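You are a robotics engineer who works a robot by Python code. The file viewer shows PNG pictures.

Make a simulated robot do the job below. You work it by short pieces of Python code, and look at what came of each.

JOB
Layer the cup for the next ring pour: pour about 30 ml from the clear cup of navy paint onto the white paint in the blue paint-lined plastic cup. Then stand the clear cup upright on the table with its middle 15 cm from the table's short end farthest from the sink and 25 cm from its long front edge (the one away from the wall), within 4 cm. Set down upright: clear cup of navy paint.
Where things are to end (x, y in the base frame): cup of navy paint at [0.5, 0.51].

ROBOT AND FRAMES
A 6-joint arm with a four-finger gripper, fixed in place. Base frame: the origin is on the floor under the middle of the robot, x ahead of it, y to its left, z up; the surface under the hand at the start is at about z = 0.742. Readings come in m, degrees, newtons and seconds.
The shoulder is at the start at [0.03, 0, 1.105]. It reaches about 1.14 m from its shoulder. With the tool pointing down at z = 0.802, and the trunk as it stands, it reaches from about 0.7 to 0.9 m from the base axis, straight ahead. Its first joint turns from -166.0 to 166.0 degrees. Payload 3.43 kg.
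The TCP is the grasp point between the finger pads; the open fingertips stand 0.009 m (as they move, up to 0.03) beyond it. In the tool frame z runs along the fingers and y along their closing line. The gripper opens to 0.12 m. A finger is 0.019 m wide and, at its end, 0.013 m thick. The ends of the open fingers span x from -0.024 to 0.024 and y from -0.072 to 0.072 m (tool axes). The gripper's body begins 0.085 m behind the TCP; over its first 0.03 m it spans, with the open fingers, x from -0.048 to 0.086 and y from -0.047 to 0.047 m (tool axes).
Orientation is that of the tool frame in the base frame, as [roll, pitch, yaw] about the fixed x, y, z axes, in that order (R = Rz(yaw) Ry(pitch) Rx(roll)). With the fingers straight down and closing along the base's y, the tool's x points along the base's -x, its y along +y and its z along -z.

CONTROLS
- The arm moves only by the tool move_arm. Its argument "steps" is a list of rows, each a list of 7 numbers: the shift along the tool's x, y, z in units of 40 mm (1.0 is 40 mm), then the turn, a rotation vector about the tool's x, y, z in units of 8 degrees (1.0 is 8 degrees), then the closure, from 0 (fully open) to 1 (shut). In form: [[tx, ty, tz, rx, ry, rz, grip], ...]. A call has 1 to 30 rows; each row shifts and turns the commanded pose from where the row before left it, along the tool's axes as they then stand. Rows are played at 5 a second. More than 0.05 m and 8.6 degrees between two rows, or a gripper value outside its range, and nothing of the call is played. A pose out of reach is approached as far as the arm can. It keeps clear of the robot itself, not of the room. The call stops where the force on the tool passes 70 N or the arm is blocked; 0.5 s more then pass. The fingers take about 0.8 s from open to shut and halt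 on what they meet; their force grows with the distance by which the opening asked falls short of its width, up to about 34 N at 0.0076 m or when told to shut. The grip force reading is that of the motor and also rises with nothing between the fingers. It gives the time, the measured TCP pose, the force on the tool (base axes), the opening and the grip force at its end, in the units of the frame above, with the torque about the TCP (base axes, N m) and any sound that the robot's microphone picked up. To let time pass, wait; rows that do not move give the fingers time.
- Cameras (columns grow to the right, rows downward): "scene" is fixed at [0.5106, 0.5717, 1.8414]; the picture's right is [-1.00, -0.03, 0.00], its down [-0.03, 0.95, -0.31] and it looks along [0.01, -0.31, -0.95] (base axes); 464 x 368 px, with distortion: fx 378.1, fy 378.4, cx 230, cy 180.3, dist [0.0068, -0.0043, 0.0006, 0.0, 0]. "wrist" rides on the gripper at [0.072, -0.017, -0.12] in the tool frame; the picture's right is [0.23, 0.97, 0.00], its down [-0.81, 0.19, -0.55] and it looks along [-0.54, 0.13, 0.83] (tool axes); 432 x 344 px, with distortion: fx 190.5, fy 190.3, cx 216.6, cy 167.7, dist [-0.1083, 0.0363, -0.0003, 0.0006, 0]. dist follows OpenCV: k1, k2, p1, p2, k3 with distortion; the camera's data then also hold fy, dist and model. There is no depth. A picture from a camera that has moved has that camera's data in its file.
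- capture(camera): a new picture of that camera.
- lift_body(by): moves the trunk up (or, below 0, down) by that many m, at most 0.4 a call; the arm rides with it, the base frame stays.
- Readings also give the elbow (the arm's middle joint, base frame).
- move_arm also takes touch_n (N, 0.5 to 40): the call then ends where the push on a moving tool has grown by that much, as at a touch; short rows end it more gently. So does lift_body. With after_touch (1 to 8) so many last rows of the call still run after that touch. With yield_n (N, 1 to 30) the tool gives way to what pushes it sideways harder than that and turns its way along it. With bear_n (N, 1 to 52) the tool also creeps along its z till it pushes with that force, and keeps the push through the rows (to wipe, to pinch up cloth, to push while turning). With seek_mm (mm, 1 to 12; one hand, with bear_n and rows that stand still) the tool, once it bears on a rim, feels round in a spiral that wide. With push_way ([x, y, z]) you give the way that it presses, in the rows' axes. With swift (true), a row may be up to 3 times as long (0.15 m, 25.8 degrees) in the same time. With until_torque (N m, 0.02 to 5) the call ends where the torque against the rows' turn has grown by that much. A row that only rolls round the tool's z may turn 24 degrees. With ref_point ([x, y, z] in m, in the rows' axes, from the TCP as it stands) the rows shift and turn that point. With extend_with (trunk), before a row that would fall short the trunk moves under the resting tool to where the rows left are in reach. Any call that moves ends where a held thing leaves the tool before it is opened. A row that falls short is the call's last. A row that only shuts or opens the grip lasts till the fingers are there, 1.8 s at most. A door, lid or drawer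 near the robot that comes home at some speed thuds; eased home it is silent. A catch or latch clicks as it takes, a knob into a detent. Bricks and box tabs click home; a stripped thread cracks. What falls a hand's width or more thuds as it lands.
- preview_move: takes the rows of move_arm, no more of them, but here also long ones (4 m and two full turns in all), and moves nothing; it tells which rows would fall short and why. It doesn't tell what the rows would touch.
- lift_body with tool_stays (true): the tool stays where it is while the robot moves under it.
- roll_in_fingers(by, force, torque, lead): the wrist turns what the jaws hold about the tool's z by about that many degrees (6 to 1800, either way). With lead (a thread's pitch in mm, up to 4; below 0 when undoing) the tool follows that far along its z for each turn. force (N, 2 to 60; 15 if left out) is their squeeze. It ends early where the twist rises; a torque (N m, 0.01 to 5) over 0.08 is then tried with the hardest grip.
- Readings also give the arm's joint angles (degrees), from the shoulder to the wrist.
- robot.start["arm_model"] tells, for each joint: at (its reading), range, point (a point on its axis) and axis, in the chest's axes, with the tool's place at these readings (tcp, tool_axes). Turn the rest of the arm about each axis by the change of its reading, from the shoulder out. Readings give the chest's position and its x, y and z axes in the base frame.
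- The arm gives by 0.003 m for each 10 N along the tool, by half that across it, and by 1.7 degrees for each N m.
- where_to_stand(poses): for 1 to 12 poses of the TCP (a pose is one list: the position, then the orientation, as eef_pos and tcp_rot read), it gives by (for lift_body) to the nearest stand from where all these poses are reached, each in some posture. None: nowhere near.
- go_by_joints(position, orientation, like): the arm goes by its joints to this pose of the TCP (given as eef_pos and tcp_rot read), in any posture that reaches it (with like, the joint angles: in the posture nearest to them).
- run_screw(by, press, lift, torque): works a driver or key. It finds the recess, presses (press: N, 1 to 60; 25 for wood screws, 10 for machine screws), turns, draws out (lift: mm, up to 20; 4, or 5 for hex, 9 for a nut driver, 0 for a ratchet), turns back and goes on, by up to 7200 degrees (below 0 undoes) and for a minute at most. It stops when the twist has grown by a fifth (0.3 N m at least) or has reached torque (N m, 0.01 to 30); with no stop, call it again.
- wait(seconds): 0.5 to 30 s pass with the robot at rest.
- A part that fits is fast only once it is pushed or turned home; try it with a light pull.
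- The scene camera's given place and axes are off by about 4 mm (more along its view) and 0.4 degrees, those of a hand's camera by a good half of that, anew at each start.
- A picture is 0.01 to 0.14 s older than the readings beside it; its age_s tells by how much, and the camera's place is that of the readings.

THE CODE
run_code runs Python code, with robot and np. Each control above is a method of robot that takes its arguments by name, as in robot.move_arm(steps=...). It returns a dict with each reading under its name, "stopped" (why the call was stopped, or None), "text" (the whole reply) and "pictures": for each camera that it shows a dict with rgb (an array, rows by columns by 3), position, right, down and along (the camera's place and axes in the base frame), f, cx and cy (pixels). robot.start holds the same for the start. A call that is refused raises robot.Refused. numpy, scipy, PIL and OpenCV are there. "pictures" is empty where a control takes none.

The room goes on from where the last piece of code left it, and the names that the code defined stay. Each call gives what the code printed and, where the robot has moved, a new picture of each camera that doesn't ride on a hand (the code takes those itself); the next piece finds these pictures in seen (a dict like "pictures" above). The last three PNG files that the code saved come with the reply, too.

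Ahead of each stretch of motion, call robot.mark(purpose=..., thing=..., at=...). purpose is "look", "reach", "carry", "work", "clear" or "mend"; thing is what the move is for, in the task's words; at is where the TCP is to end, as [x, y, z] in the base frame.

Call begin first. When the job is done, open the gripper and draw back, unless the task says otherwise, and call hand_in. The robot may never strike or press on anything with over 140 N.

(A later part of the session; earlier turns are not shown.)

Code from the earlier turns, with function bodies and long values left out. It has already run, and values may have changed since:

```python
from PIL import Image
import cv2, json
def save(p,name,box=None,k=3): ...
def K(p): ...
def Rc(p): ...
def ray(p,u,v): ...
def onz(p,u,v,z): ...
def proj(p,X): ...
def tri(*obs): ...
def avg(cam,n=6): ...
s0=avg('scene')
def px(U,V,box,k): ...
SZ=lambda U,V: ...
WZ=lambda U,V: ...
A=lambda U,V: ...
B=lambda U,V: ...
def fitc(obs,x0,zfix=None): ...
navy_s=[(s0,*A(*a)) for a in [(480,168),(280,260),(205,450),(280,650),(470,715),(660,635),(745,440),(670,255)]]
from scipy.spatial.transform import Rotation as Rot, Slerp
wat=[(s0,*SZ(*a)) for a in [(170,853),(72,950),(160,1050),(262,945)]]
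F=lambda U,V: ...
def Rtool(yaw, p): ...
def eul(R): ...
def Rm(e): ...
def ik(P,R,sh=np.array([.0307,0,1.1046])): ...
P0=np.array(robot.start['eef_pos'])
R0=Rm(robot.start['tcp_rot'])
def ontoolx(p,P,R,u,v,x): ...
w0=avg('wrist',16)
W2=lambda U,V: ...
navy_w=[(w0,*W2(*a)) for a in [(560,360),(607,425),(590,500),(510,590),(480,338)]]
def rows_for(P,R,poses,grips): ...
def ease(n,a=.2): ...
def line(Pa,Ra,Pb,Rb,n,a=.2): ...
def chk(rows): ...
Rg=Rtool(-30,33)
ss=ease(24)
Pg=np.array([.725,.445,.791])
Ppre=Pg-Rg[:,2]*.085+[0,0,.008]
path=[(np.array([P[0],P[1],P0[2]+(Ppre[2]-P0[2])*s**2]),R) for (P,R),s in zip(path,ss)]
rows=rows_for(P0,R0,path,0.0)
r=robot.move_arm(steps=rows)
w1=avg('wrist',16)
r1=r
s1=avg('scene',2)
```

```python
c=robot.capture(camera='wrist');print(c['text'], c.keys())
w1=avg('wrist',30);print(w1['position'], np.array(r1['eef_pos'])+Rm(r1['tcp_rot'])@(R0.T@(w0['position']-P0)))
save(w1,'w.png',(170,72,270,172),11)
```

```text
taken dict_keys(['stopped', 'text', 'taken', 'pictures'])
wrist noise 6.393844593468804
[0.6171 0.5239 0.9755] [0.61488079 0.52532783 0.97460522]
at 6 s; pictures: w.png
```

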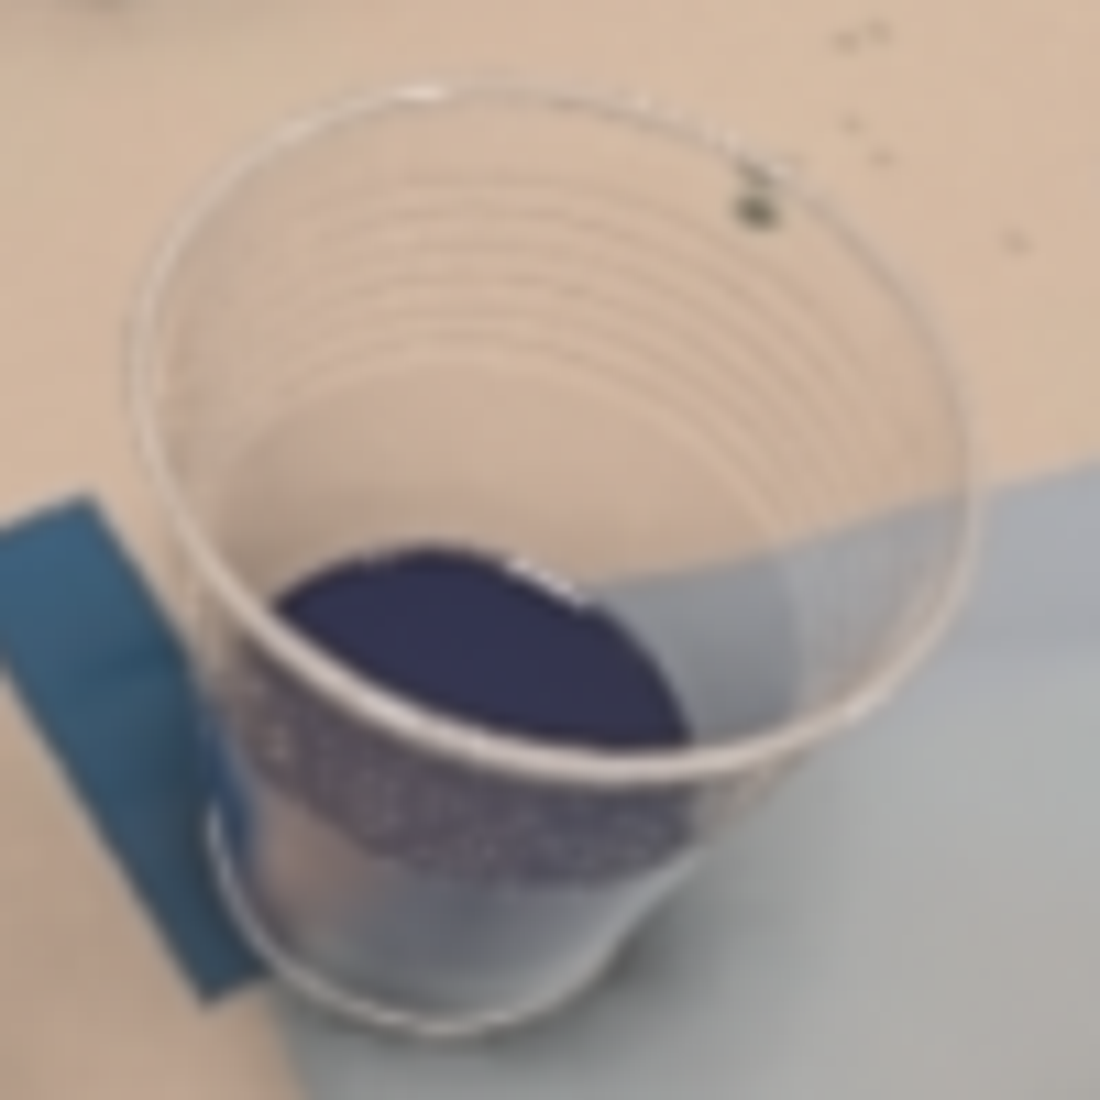

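```python
W3=lambda U,V:px(U,V,(170,72),11)
rim1=[(w1,*W3(*a)) for a in [(425,93),(290,130),(180,230),(138,370),(170,510),(260,625),(390,710),(500,750),(630,770),(760,755),(860,708),(950,600),(978,480),(935,335),(790,180),(640,107)]]
print('rim all',fitc(rim1+navy_s+navy_w,[.72,.45,.83,.04]))
print('rim s+w1',fitc(rim1+navy_s,[.72,.45,.83,.04]))
for z in(.825,.83,.835,.84):print('rim',fitc(rim1,[.72,.45,z,.04],z))
base1=[(w1,*W3(*a)) for a in [(212,825),(235,910),(300,985),(370,1018),(440,1029),(520,1013),(590,970)]]
print('base',fitc(base1,[.72,.45,.743,.03],.743))
surf1=[(w1,*W3(*a)) for a in [(275,603),(340,562),(430,543),(500,556),(610,610),(665,675),(692,740),(690,830),(640,872),(540,888),(430,870),(330,830),(255,760),(232,680)]]
for z in(.76,.765,.77,.775,.78):print('surf',fitc(surf1,[.72,.45,z,.03],z))
surf_s=[(s0,*A(*a)) for a in [(570,308),(660,335),(720,420),(362,500),(400,405),(530,682),(440,650),(380,590),(690,560)]]
print('surf s+w',fitc(surf1+surf_s,[.72,.45,.77,.03]))
for a,b in [((364,714),(630,528)),((318,906),(420,565)),((146,341),(820,265)),((214,262),(716,272))]:
    X,e=tri((s0,*SZ(*a)),(w1,*F(*b))); print(X.round(4),e, onz(s0,*SZ(*a),.742).round(4), onz(w1,*F(*b),.742).round(4))
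print(R0.T@(w0['position']-P0), Rc(w0)@R0)
R1=Rm(r1['tcp_rot']);print(R1.T@(w1['position']-r1['eef_pos']), Rc(w1)@R1)
```

```text
rim all (array([0.7235, 0.4441, 0.8299, 0.0393]), np.float64(0.00136))
rim s+w1 (array([0.7241, 0.4433, 0.8281, 0.0395]), np.float64(0.00115))
rim (array([0.7258, 0.4406, 0.825 , 0.0401]), np.float64(0.00021))
rim (array([0.7222, 0.4434, 0.83  , 0.0388]), np.float64(0.00021))
rim (array([0.7185, 0.4461, 0.835 , 0.0375]), np.float64(0.0002))
rim (array([0.7149, 0.4489, 0.84  , 0.0361]), np.float64(0.00019))
base (array([0.7244, 0.4422, 0.743 , 0.0273]), np.float64(0.00012))
surf (array([0.7303, 0.4366, 0.76  , 0.0265]), np.float64(0.0021))
surf (array([0.7277, 0.4386, 0.765 , 0.0258]), np.float64(0.00205))
surf (array([0.725 , 0.4406, 0.77  , 0.0252]), np.float64(0.002))
surf (array([0.7224, 0.4427, 0.775 , 0.0246]), np.float64(0.00195))
surf (array([0.7198, 0.4447, 0.78  , 0.024 ]), np.float64(0.0019))
surf s+w (array([0.7251, 0.4428, 0.7712, 0.0264]), np.float64(0.00272))
[0.6827 0.4599 0.7528] [array([ 0.4, -0.2]), array([-0.7, -0.5])] [0.6854 0.4594 0.742 ] [0.6849 0.4561 0.742 ]
[0.7033 0.5466 0.7239] [array([-0.1, -0.2]), array([-0.4,  0.5])] [0.6997 0.5477 0.742 ] [0.6975 0.5444 0.742 ]
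[0.8091 0.2782 0.7406] [array([ 0.2, -0.1]), array([-0.3, -0.2])] [0.8093 0.279  0.742 ] [0.8073 0.2794 0.742 ]
[0.8206 0.271  0.7018] [array([-11.5,  14. ]), array([26.2,  6.7])] [0.7794 0.2366 0.742 ] [0.8146 0.3501 0.742 ]
[ 0.071  -0.0168 -0.1213] [[ 2.29000000e-01  9.73400000e-01  1.19207119e-16]
 [-8.11700000e-01  1.90900000e-01 -5.51900000e-01]
 [-5.37300000e-01  1.26300000e-01  8.33900000e-01]]
[ 0.07317996 -0.01667005 -0.11956936] [[ 0.22891615  0.9734274  -0.00221718]
 [-0.81129869  0.18941241 -0.55312088]
 [-0.53805944  0.12846924  0.83311351]]
at 6 s; pictures: none, as the robot has not moved
```

```python
surf1=[(w1,*W3(*a)) for a in [(275,603),(340,562),(430,543),(500,554),(610,608),(665,675),(692,740)]]
for z in(.755,.76,.765,.77,.775):print('surf',fitc(surf1,[.72,.45,z,.03],z))
surf_s=[(s0,*A(*a)) for a in [(570,308),(660,335),(362,500),(400,400),(380,590)]]
for z in(.755,.76,.765,.77,.775):print('surf_s',fitc(surf_s,[.72,.45,z,.03],z))
def circ(c,r,R=np.eye(3),n=90):
    t=np.linspace(0,2*np.pi,n); return np.array(c)+(np.c_[r*np.cos(t),r*np.sin(t),0*t])@R.T
def over(p,name,box,k,curves,gain=1):
    im=Image.fromarray(np.clip(p['rgb'].astype(float)*gain,0,255).astype(np.uint8)).crop(box); im=np.array(im.resize((im.width*k,im.height*k),Image.BICUBIC))
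    cols=[(255,0,0),(0,255,0),(255,255,0),(0,255,255),(255,0,255),(255,128,0)]
    for i,C in enumerate(curves):
        uv=(proj(p,C)+.5-box[:2])*k
        for q in uv: cv2.circle(im,(int(q[0]),int(q[1])),1,cols[i%6],-1)
    Image.fromarray(im).save(name)
cx,cy=.7243,.4421
over(w1,'w.png',(170,72,270,172),11,[circ([cx,cy,.8275],.0395),circ([cx,cy,.743],.0273),circ([cx,cy,.76],.0285),circ([cx,cy,.77],.03)])
over(s0,'a.png',(125,225,180,280),18,[circ([cx+.001,cy+.0028,.8275],.0395),circ([cx+.001,cy+.0028,.743],.0273),circ([cx+.001,cy+.0028,.76],.0285),circ([cx+.001,cy+.0028,.77],.03)])
```

```text
surf (array([0.7294, 0.4376, 0.755 , 0.0299]), np.float64(0.00014))
surf (array([0.7269, 0.4396, 0.76  , 0.0292]), np.float64(0.00014))
surf (array([0.7243, 0.4415, 0.765 , 0.0285]), np.float64(0.00014))
surf (array([0.7218, 0.4435, 0.77  , 0.0279]), np.float64(0.00013))
surf (array([0.7192, 0.4454, 0.775 , 0.0272]), np.float64(0.00013))
surf_s (array([0.7269, 0.4447, 0.755 , 0.0301]), np.float64(0.00017))
surf_s (array([0.7259, 0.4453, 0.76  , 0.03  ]), np.float64(0.00017))
surf_s (array([0.7249, 0.4458, 0.765 , 0.0298]), np.float64(0.00017))
surf_s (array([0.7239, 0.4464, 0.77  , 0.0297]), np.float64(0.00017))
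surf_s (array([0.7229, 0.447 , 0.775 , 0.0295]), np.float64(0.00017))
at 6 s; pictures: w.png, a.png
```

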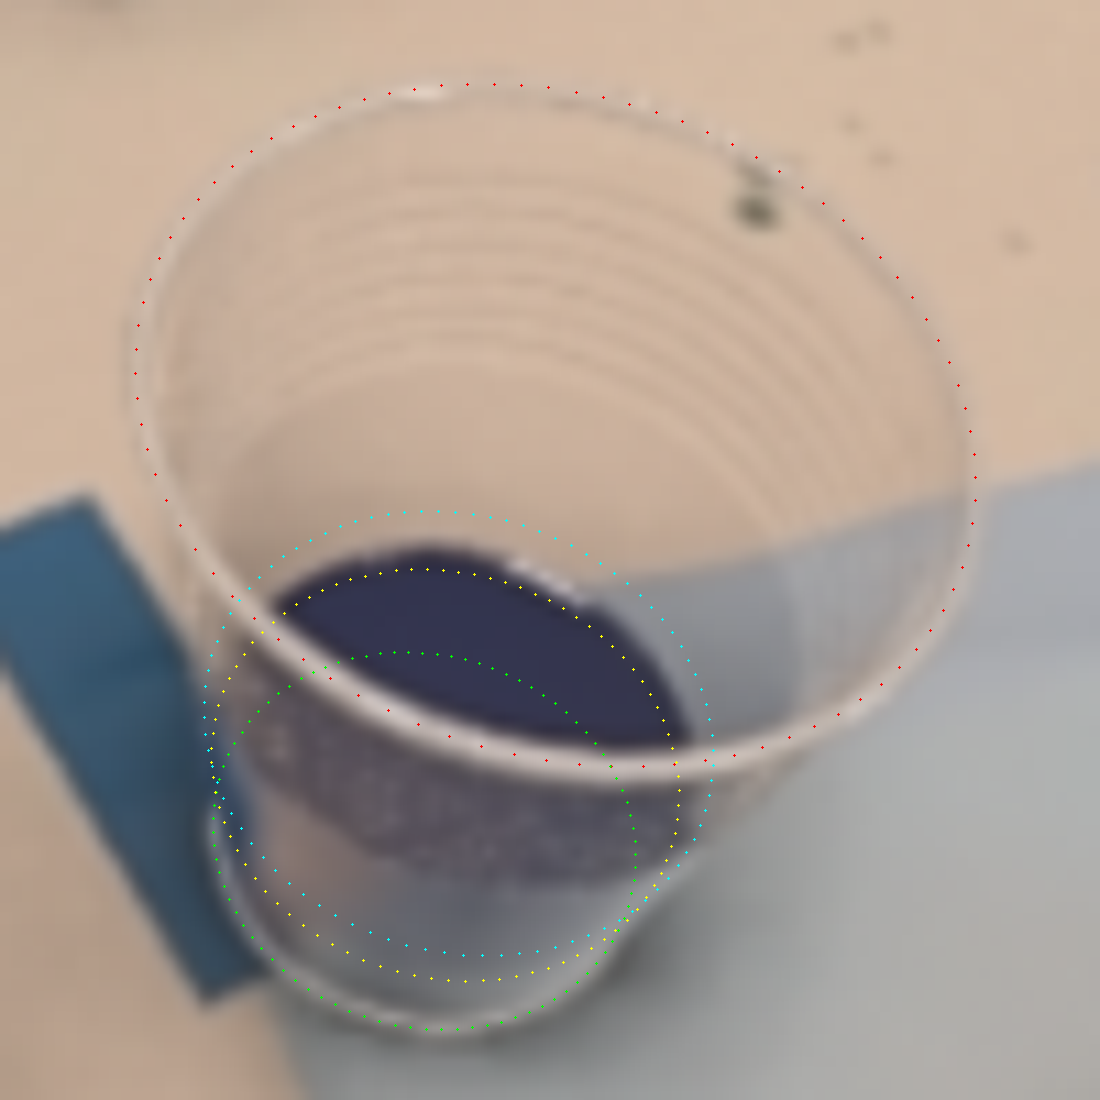

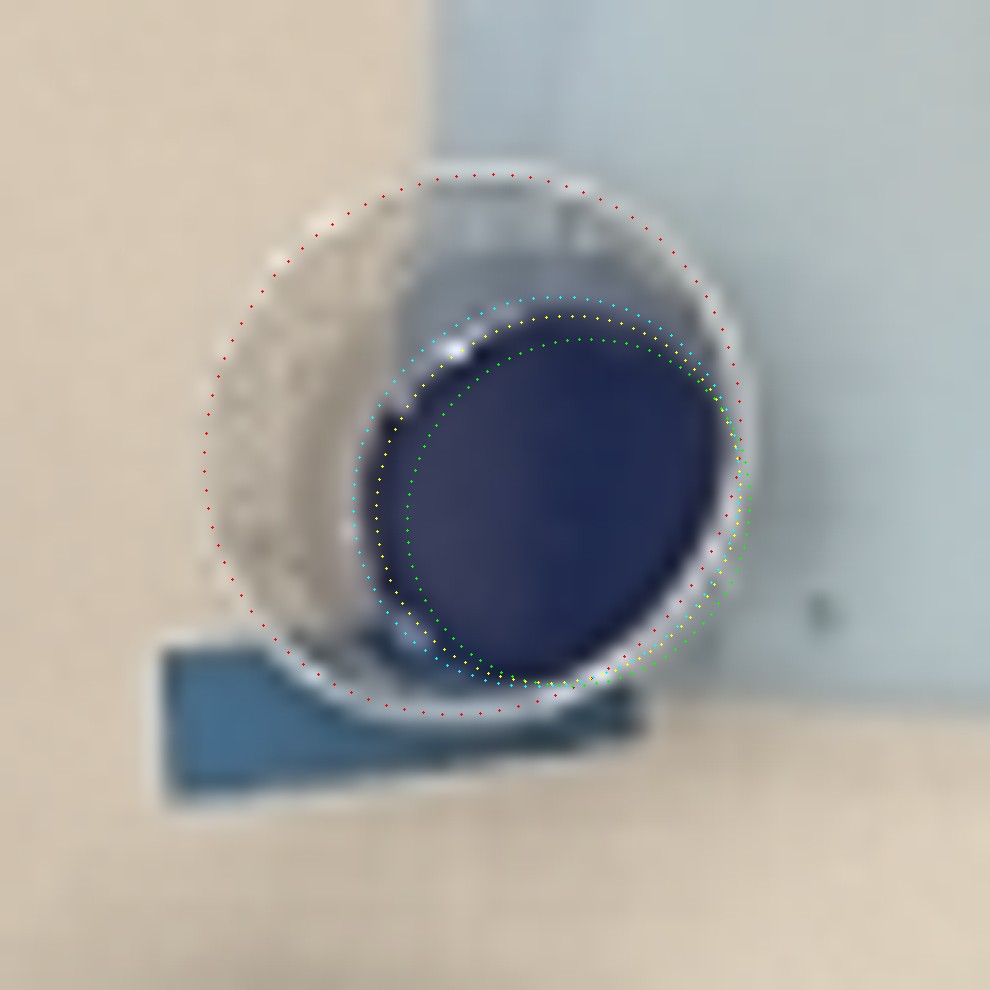

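```python
CT=np.array([.072,-.0168,-.1204]); RCT=Rc(w0)@R0
def pose_from(w):
    R=Rc(w).T@RCT; R=Rot.from_matrix(R).as_matrix(); return np.array(w['position'])-R@CT,R
def cur(r,w):
    P,R=pose_from(w); return (P+np.array(r['eef_pos']))/2, Rot.from_matrix([R,Rm(r['tcp_rot'])]).mean().as_matrix()
P,R=cur(r1,w1);print(P,eul(R),eul(pose_from(w1)[1]))
Pg=np.array([.7245,.4428,.783])-Rg[:,2]*.009
path=line(P,Rg,Pg,Rg,7,.35)
rows=rows_for(P,Rg,path,[.05,.1,.15,.2,.22,.22,.22]);chk(rows)
robot.mark(purpose='reach',thing='clear cup of navy paint',at=Pg.tolist())
r2=robot.move_arm(steps=rows);print(r2['text'],Pg)
w2=avg('wrist',24);save(w2,'w.png');print(pose_from(w2)[0])
over(w2,'a.png',(140,70,310,240),6,[circ([cx,cy,.8275],.0395),circ([cx,cy,.743],.0273),circ([cx,cy,.764],.0287)])
```

```text
[0.66200749 0.47871564 0.84945461] [-179.97007872  -57.17477696  -30.00389219] [179.95988718 -57.14955651 -30.0078386 ]
7 rows; max step mm 19.3 deg 0.0
time_s: 7.9
eef_pos: [0.7179, 0.4462, 0.7863]
tcp_rot: [-179.8, -57.0, -30.2]
force: [0.3, -0.1, 0.1]
torque: [0.04, -0.02, 0.02]
opening: 0.0933
grasp_force: 0.0
joint angles: [-47.1, 74.2, 0.0, 140.2, -56.3, 79.1, -96.8]
elbow: [0.3028, 0.2946, 1.2197]
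joints allow a turn about the tool's z of: [270.0, -70.0]
trunk travel left (down, up): [-0.092, 0.448]
chest position: [0.0034, 0.0028, 1.1037]
chest axes: [[1.0, 0.0, -0.0032], [0.0, 1.0, -0.0034], [0.0032, 0.0034, 1.0]] [0.71796321 0.44657402 0.78790175]
wrist noise 7.46186657081247
[0.71704216 0.44816505 0.78667673]
at 8 s; pictures: scene, w.png, a.png
```

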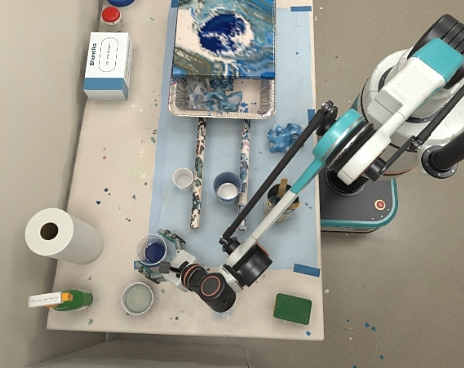

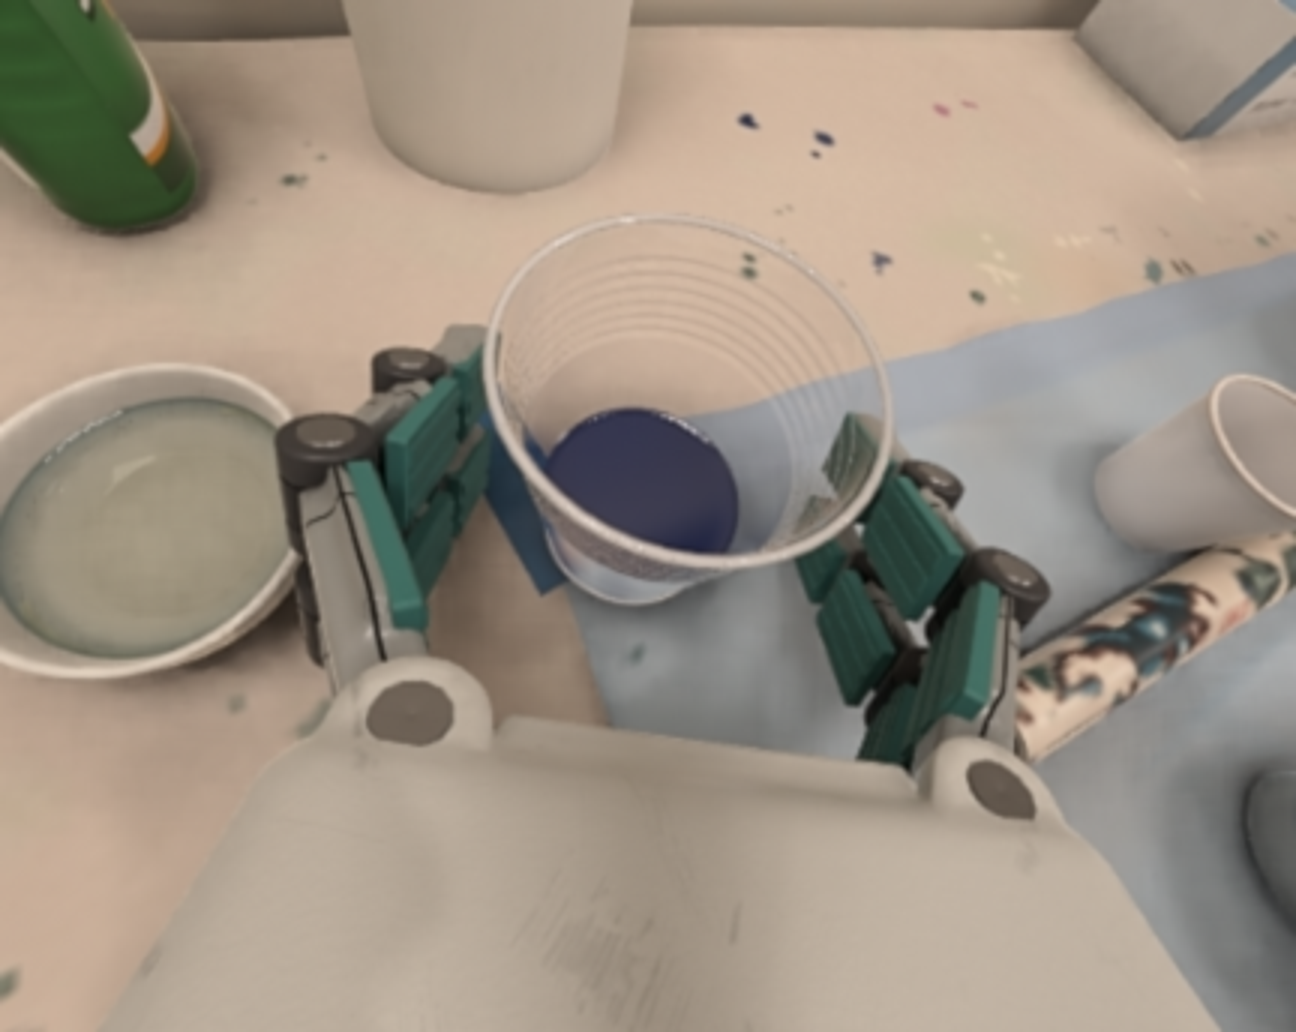

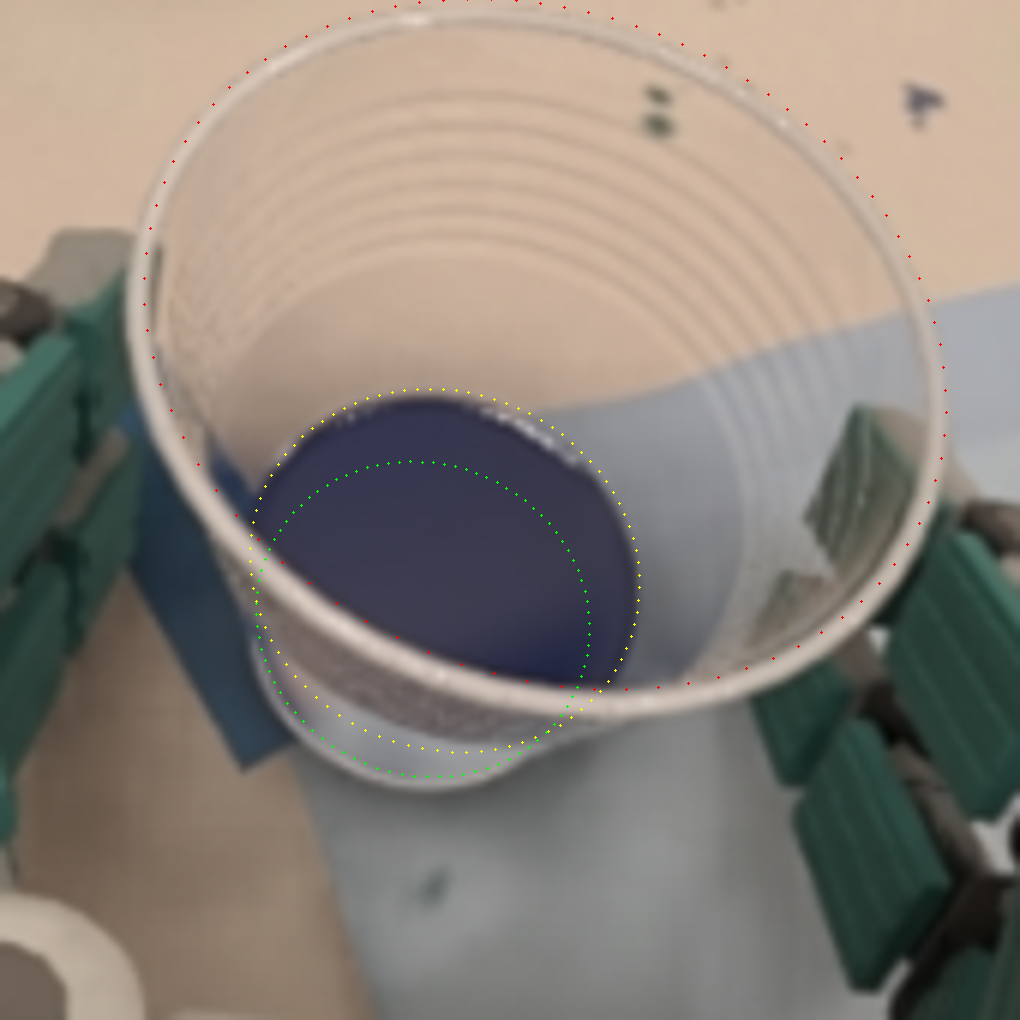

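```python
W4=lambda U,V:px(U,V,(140,70),6)
rim2=[(w2,*W4(*a)) for a in [(415,19),(275,66),(170,180),(135,310),(170,450),(250,555),(345,630),(440,675),(540,700),(640,706),(780,670),(880,595),(930,490),(932,360),(870,215),(783,121),(640,45)]]
for z in(.825,.8275,.83):print('rim',fitc(rim2,[.72,.45,z,.04],z))
base2=[(w2,*W4(*a)) for a in [(256,660),(285,720),(340,765),(430,787),(490,778),(530,757)]]
print('base',fitc(base2,[.72,.45,.743,.03],.743))
surf2=[(w2,*W4(*a)) for a in [(250,510),(290,445),(350,408),(425,395),(500,408),(590,470),(628,535),(638,600),(612,680)]]
for z in(.76,.7625,.765,.77):print('surf',fitc(surf2,[.72,.45,z,.03],z))
robot.mark(purpose='reach',thing='clear cup of navy paint',at=Pg.tolist())
G=.425
r3=robot.move_arm(steps=[[0,0,0,0,0,0,g] for g in(.33,G,G)]);print(r3['text'])
w3=avg('wrist',24);save(w3,'w.png');print(pose_from(w3)[0])
over(w3,'a.png',(140,60,310,230),6,[circ([cx,cy,.8275],.0395),circ([cx,cy,.743],.0273),circ([cx,cy,.764],.0287)])
```

```text
rim (array([0.7242, 0.4421, 0.825 , 0.0402]), np.float64(0.00022))
rim (array([0.7227, 0.4435, 0.8275, 0.039 ]), np.float64(0.00021))
rim (array([0.7212, 0.445 , 0.83  , 0.0379]), np.float64(0.0002))
base (array([0.7234, 0.443 , 0.743 , 0.028 ]), np.float64(0.00013))
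surf (array([0.7247, 0.4421, 0.76  , 0.0299]), np.float64(0.00012))
surf (array([0.7238, 0.443 , 0.7625, 0.0294]), np.float64(0.00012))
surf (array([0.723 , 0.4438, 0.765 , 0.0289]), np.float64(0.00011))
surf (array([0.7213, 0.4455, 0.77  , 0.028 ]), np.float64(0.00011))
time_s: 9.3
eef_pos: [0.717, 0.4472, 0.7875]
tcp_rot: [179.8, -56.8, -30.1]
force: [-0.4, -0.6, 1.5]
mean force: [-0.12, 0.13, 0.45]
torque: [0.01, 0.01, 0.01]
opening: 0.0699
grasp_force: 3.2
joint angles: [-47.1, 74.2, 0.0, 140.1, -56.3, 79.2, -96.9]
elbow: [0.3024, 0.2936, 1.2193]
joints allow a turn about the tool's z of: [270.0, -70.0]
trunk travel left (down, up): [-0.092, 0.448]
chest position: [0.0033, 0.0027, 1.1037]
chest axes: [[1.0, 0.0, -0.0032], [0.0, 1.0, -0.0034], [0.0032, 0.0034, 1.0]]
wrist noise 7.215011270854293
[0.7168643  0.44876372 0.78595092]
at 9 s; pictures: scene, w.png, a.png
```

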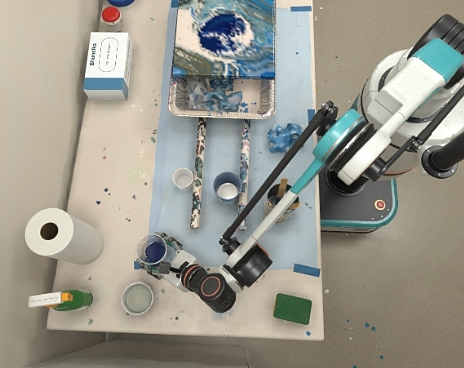

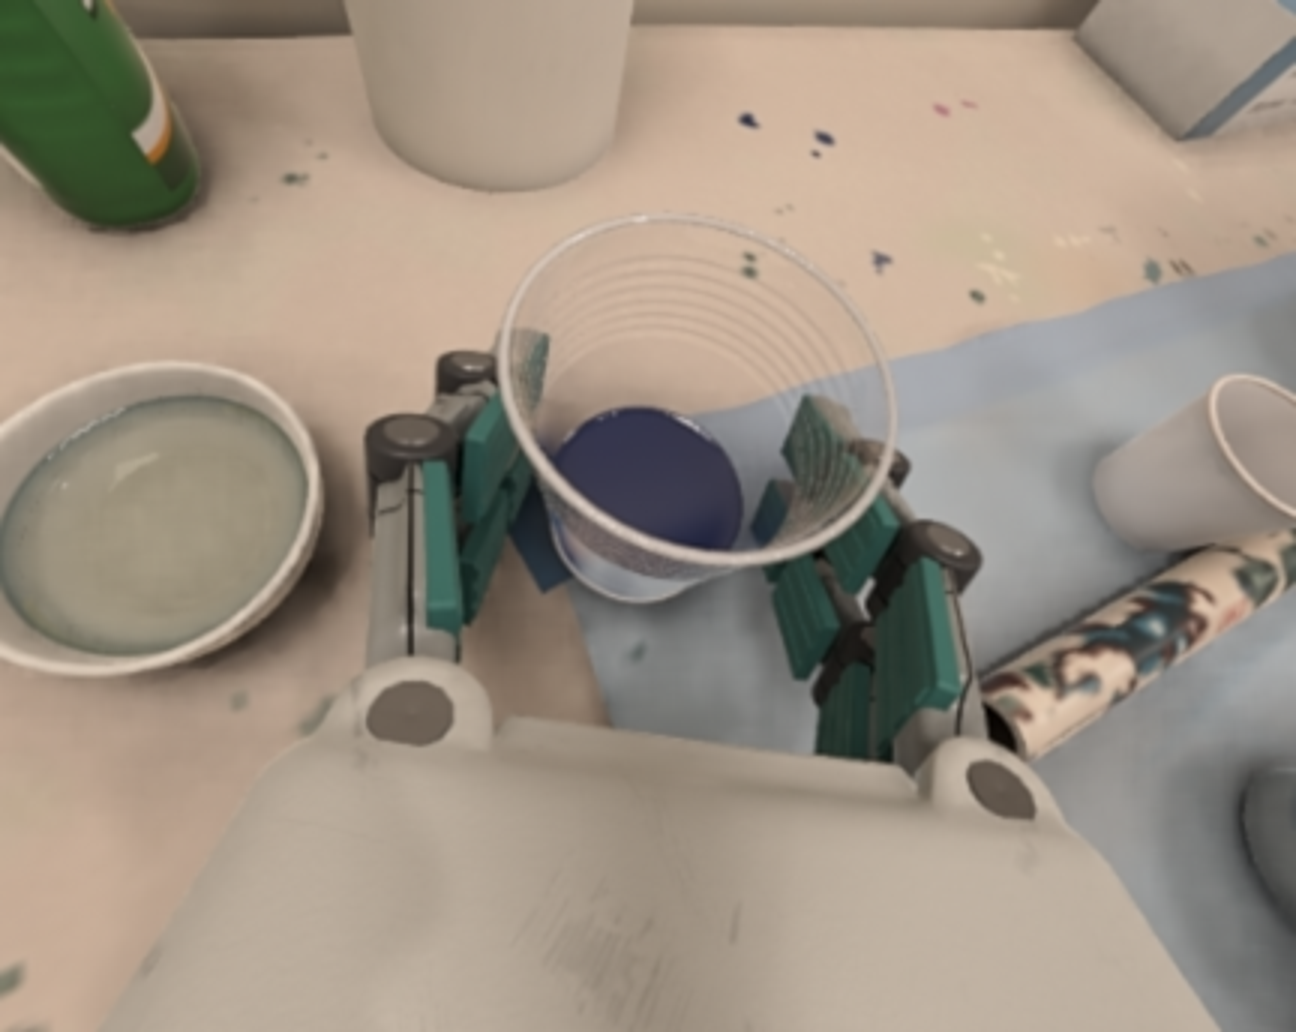

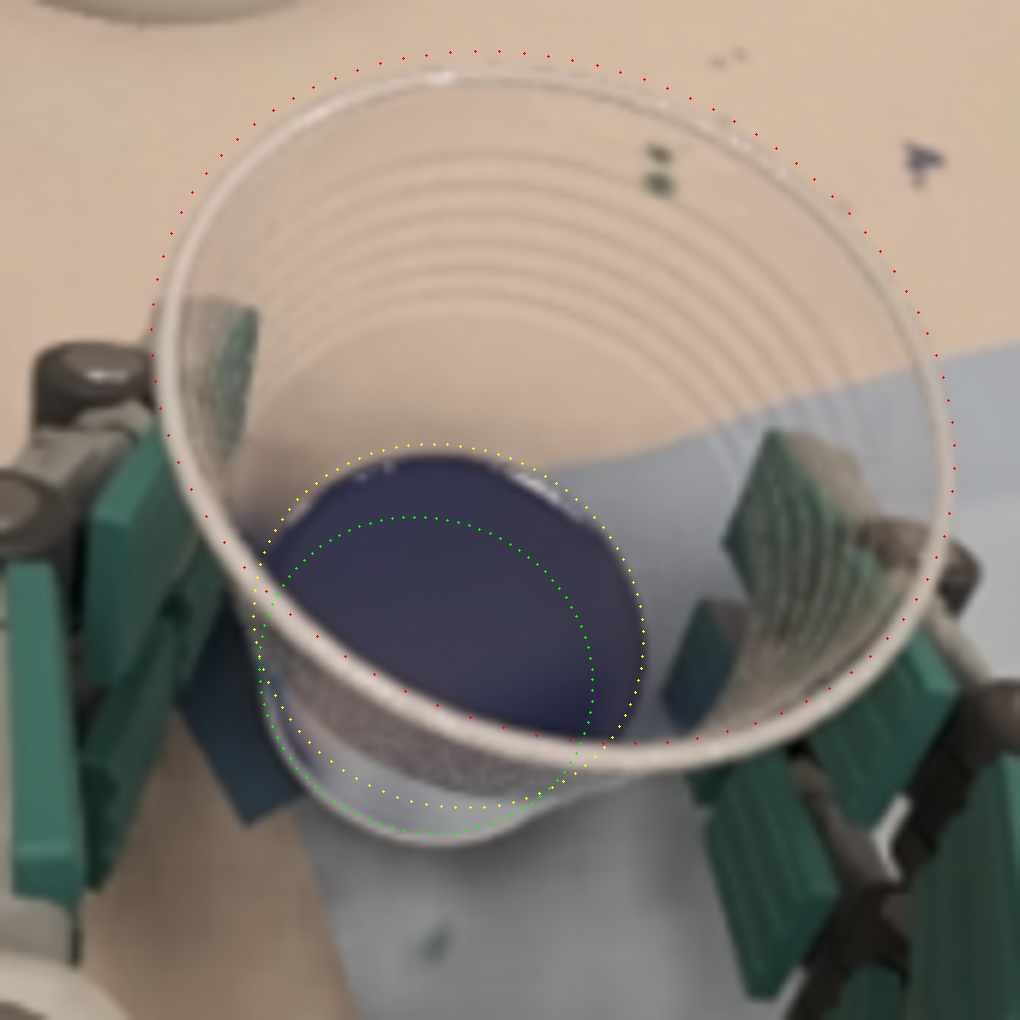

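```python
G=.453
r3=robot.move_arm(steps=[[0,0,0,0,0,0,G]]*2);print(r3['text'])
w3=avg('wrist',24);print(pose_from(w3)[0])
save(w3,'a.png',(140,60,310,230),6);save(w3,'w.png')
```

```text
time_s: 10.1
eef_pos: [0.7166, 0.4474, 0.7863]
tcp_rot: [179.6, -57.0, -29.9]
force: [-0.3, -0.8, 3.6]
mean force: [-0.09, 0.03, 2.51]
torque: [-0.06, 0.02, 0.0]
opening: 0.0686
grasp_force: 9.1
joint angles: [-47.2, 74.3, 0.0, 140.0, -56.3, 79.4, -96.9]
elbow: [0.3024, 0.2935, 1.2157]
joints allow a turn about the tool's z of: [270.0, -70.0]
trunk travel left (down, up): [-0.092, 0.448]
chest position: [0.003, 0.0025, 1.1037]
chest axes: [[1.0, 0.0, -0.0029], [0.0, 1.0, -0.0032], [0.0029, 0.0032, 1.0]]
wrist noise 6.82054816935251
[0.71742791 0.44762195 0.78657042]
at 10 s; pictures: scene, a.png, w.png
```

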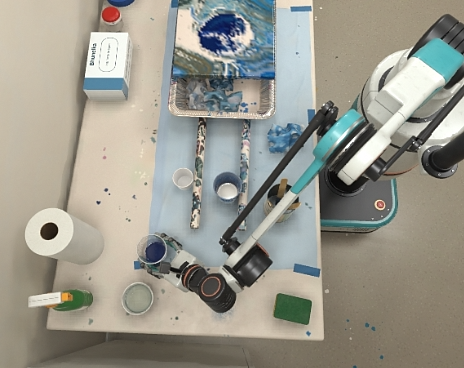

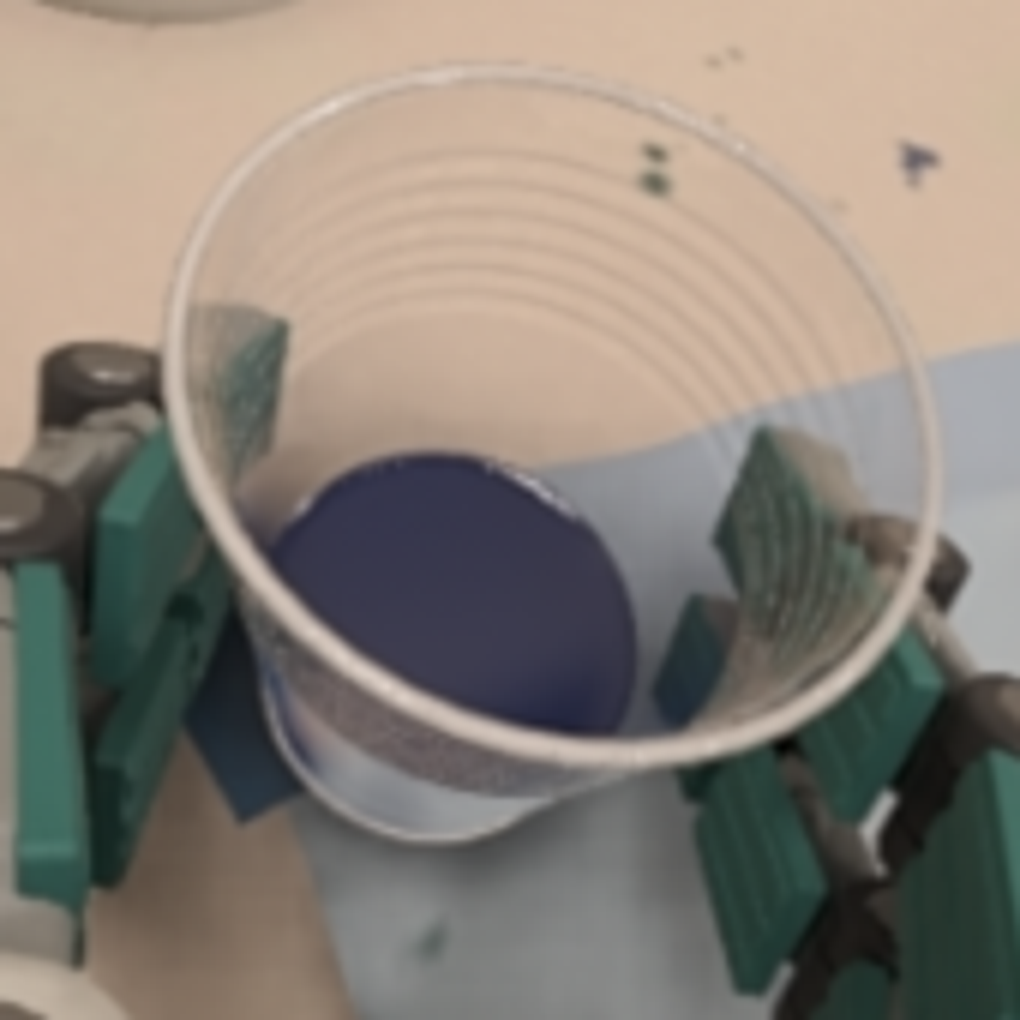

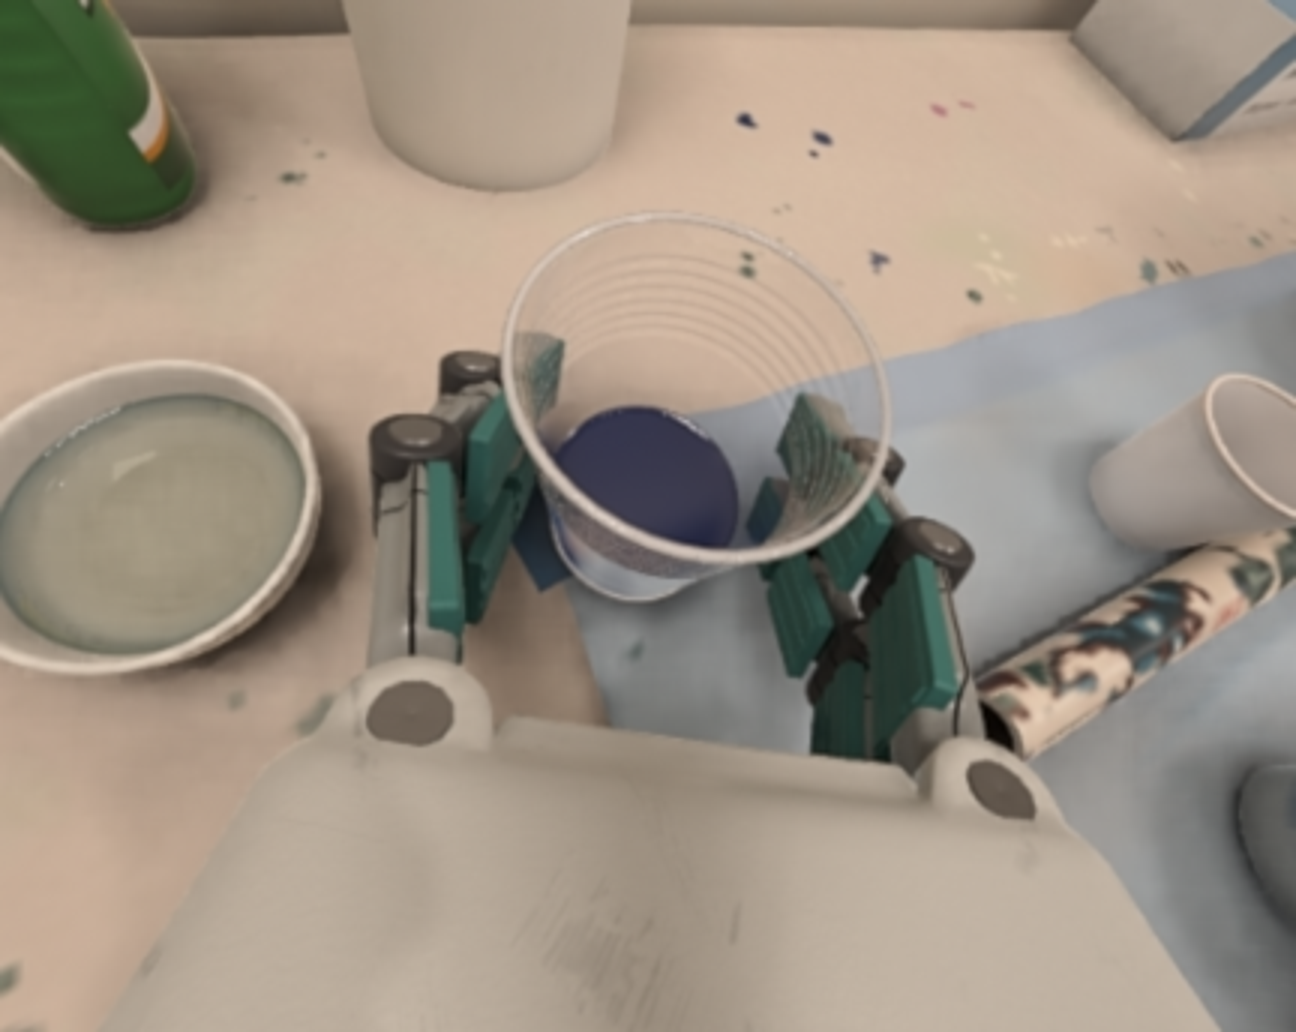

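```python
W5=lambda U,V:px(U,V,(140,60),6)
rim3px=[W5(*a) for a in [(450,74),(320,110),(220,205),(177,350),(200,480),(260,590),(350,668),(460,722),(560,749),(650,754),(780,722),(875,650),(925,550),(928,420),(865,265),(740,145),(620,90)]]
base3px=[W5(*a) for a in [(270,710),(298,770),(355,820),(440,841),(500,830),(535,810)]]
for z in(.825,.8275):print(fitc([(w3,*a) for a in rim3px],[.72,.45,z,.04],z))
print(fitc([(w3,*a) for a in base3px],[.72,.45,z,.03],.743))
P3,R3=pose_from(w3)
rc=fitc([(w3,*a) for a in rim3px],[.72,.45,.8265,.04],.8265)[0][:3]
h=np.array([np.cos(np.radians(-30)),np.sin(np.radians(-30)),0])
RIM_T=R3.T@(rc-P3); LIP_T=R3.T@(rc+.040*h-P3); RC_T=R3.T@np.column_stack([h,np.cross([0,0,1],h),[0,0,1]])
print(RIM_T,LIP_T)
def vol(t,H=.083,rb=.0267,rt=.038,head=0):
    z=(np.arange(400)+.5)/400*H; r=rb+(rt-rb)*z/H; t=np.radians(t)
    x0=rt-((H-z)*np.cos(t)+head)/np.sin(t); c=np.clip(x0/r,-1,1)
    return np.sum(r*r*(np.arccos(c)-c*np.sqrt(1-c*c)))*H/400*1e6
for t in range(54,82,2):print(t,round(vol(t),1),round(vol(t,head=.002),1),round(vol(t,head=.004),1))
BC=np.array([.528,.261]);YAW=-72
def pourpose(t,back,z,yaw=None):
    yaw=YAW if yaw is None else yaw
    R=Rtool(yaw,33+t);hh=np.array([np.cos(np.radians(yaw)),np.sin(np.radians(yaw))])
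    return np.r_[BC-back*hh,z]-R@LIP_T,R
Pc,Rcur=cur(r3,w3)
Pw,Rw=pourpose(38,.035,.875)
n=20;ss=ease(n,.3);path=[]
for s in ss:
    sh=np.clip((s-.08)/.92,0,1)**1.3
    P=Pc+(Pw-Pc)*sh;P[2]=Pc[2]+(Pw[2]-Pc[2])*(1-(1-s)**3)
    path.append((P,Rtool(-30+(YAW+30)*sh,33+38*sh**1.3)))
for P,R in path[1::2]: print(P.round(3),*ik(P,R))
rows=rows_for(Pc,Rg,path,G);chk(rows)
ext=[pourpose(t,.018,.852) for t in(50,60,70,80)]
for P,R in ext: print(P.round(3),*ik(P,R))
print(robot.preview_move(steps=rows_for(Pc,Rg,path+ext,G))['text'])
```

```text
(array([0.7248, 0.4401, 0.825 , 0.0393]), np.float64(0.0006))
(array([0.7233, 0.4416, 0.8275, 0.0382]), np.float64(0.00058))
(array([0.723 , 0.4409, 0.743 , 0.0266]), np.float64(3e-05))
[ 0.03830393  0.00265112 -0.01434889] [0.06017263 0.00248458 0.01914338]
54 92.7 103.4 114.3
56 83.0 93.6 104.4
58 73.6 83.9 94.6
60 64.6 74.5 85.0
62 55.9 65.5 75.6
64 47.7 56.9 66.7
66 40.0 48.8 58.1
68 32.8 41.1 50.0
70 26.1 33.9 42.4
72 20.0 27.2 35.2
74 14.4 21.0 28.5
76 9.5 15.4 22.4
78 5.3 10.5 16.8
80 2.1 6.2 11.8
[0.717 0.448 0.793] [-47.1  74.3 139.6 -56.3  79.2 -97.1] [0.541 0.549 0.925] [0.473 0.476 0.925]
[0.716 0.447 0.809] [-47.2  72.4 138.8 -56.3  79.5 -97. ] [0.54  0.55  0.941] [0.472 0.476 0.941]
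[0.699 0.44  0.831] [-47.7  68.9 138.1 -55.2  82.7 -95.1] [0.532 0.55  0.969] [0.465 0.476 0.969]
[0.671 0.428 0.85 ] [-48.1  64.7 137.3 -52.   87.6 -91.9] [0.522 0.548 1.   ] [0.455 0.474 1.   ]
[0.639 0.414 0.863] [-48.2  60.5 136.9 -46.9  92.4 -87.7] [0.514 0.54  1.029] [0.447 0.465 1.029]
[0.602 0.399 0.87 ] [-47.8  56.2 137.2 -40.   96.4 -82.4] [0.506 0.523 1.054] [0.439 0.449 1.054]
[0.563 0.382 0.873] [-46.7  51.4 138.3 -31.6  98.8 -76. ] [0.497 0.496 1.077] [0.429 0.423 1.077]
[0.529 0.367 0.873] [-45.4  47.  140.2 -23.8  99.2 -70.1] [0.487 0.463 1.093] [0.417 0.392 1.093]
[0.507 0.358 0.874] [-44.4  44.2 141.8 -18.9  98.6 -66.4] [0.479 0.439 1.101] [0.407 0.369 1.101]
[0.5   0.355 0.874] [-44.   43.2 142.4 -17.2  98.2 -65.2] [0.476 0.43  1.103] [0.404 0.361 1.103]
20 rows; max step mm 21.7 deg 5.56
[0.506 0.338 0.864] [-38.2  40.8 145.   -6.6  92.4 -70. ] [0.496 0.366 1.105] [0.418 0.304 1.105]
[0.507 0.335 0.874] [-33.9  38.3 144.9   2.9  89.2 -74.1] [0.51  0.323 1.117] [0.428 0.267 1.117]
[0.508 0.331 0.884] [-29.4  36.9 145.5  12.8  87.4 -78.9] [0.525 0.279 1.121] [0.438 0.229 1.121]
[0.51  0.324 0.893] [-24.7  36.8 146.7  22.9  87.4 -83.8] [0.539 0.234 1.117] [0.448 0.192 1.117]
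every row is in reach
at 10 s; pictures: scene
```

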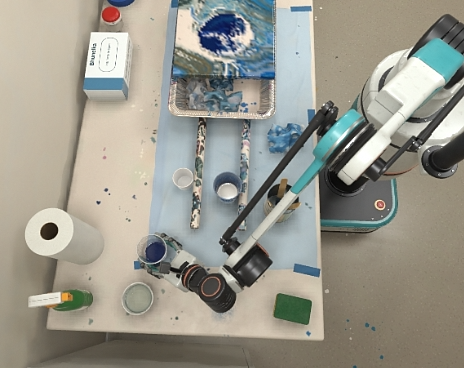

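```python
robot.mark(purpose='carry',thing='clear cup of navy paint',at=Pw.tolist())
r4=robot.move_arm(steps=rows);print(r4['text'],Pw,eul(Rw))
Pcmd,Rcmd=Pw,Rw
w4=avg('wrist',24);print(pose_from(w4)[0])
save(w4,'a.png',(140,60,310,230),6)
over(w4,'w.png',(0,0,432,344),3,[circ([*BC,.83],.04)])
s4=avg('scene',2);save(s4,'s.png',(130,110,330,310),5)
```

```text
time_s: 14.5
eef_pos: [0.4995, 0.3542, 0.8752]
tcp_rot: [179.7, -19.0, -71.6]
force: [0.4, -0.6, -0.7]
torque: [-0.01, 0.02, 0.02]
opening: 0.0686
grasp_force: 8.9
joint angles: [-43.9, 42.5, 0.0, 142.3, -17.1, 98.2, -65.6]
elbow: [0.232, 0.193, 1.4137]
joints allow a turn about the tool's z of: [230.0, -100.0]
trunk travel left (down, up): [-0.092, 0.448]
chest position: [0.004, 0.002, 1.1039]
chest axes: [[1.0, 0.0, -0.0027], [0.0, 1.0, -0.0027], [0.0027, 0.0027, 1.0]] [0.50004012 0.35509192 0.87351013] [180. -19. -72.]
wrist noise 6.001048131337114
[0.50108447 0.35499586 0.87577758]
scene noise 0.4148326227511244
at 14 s; pictures: scene, a.png, w.png, s.png
```

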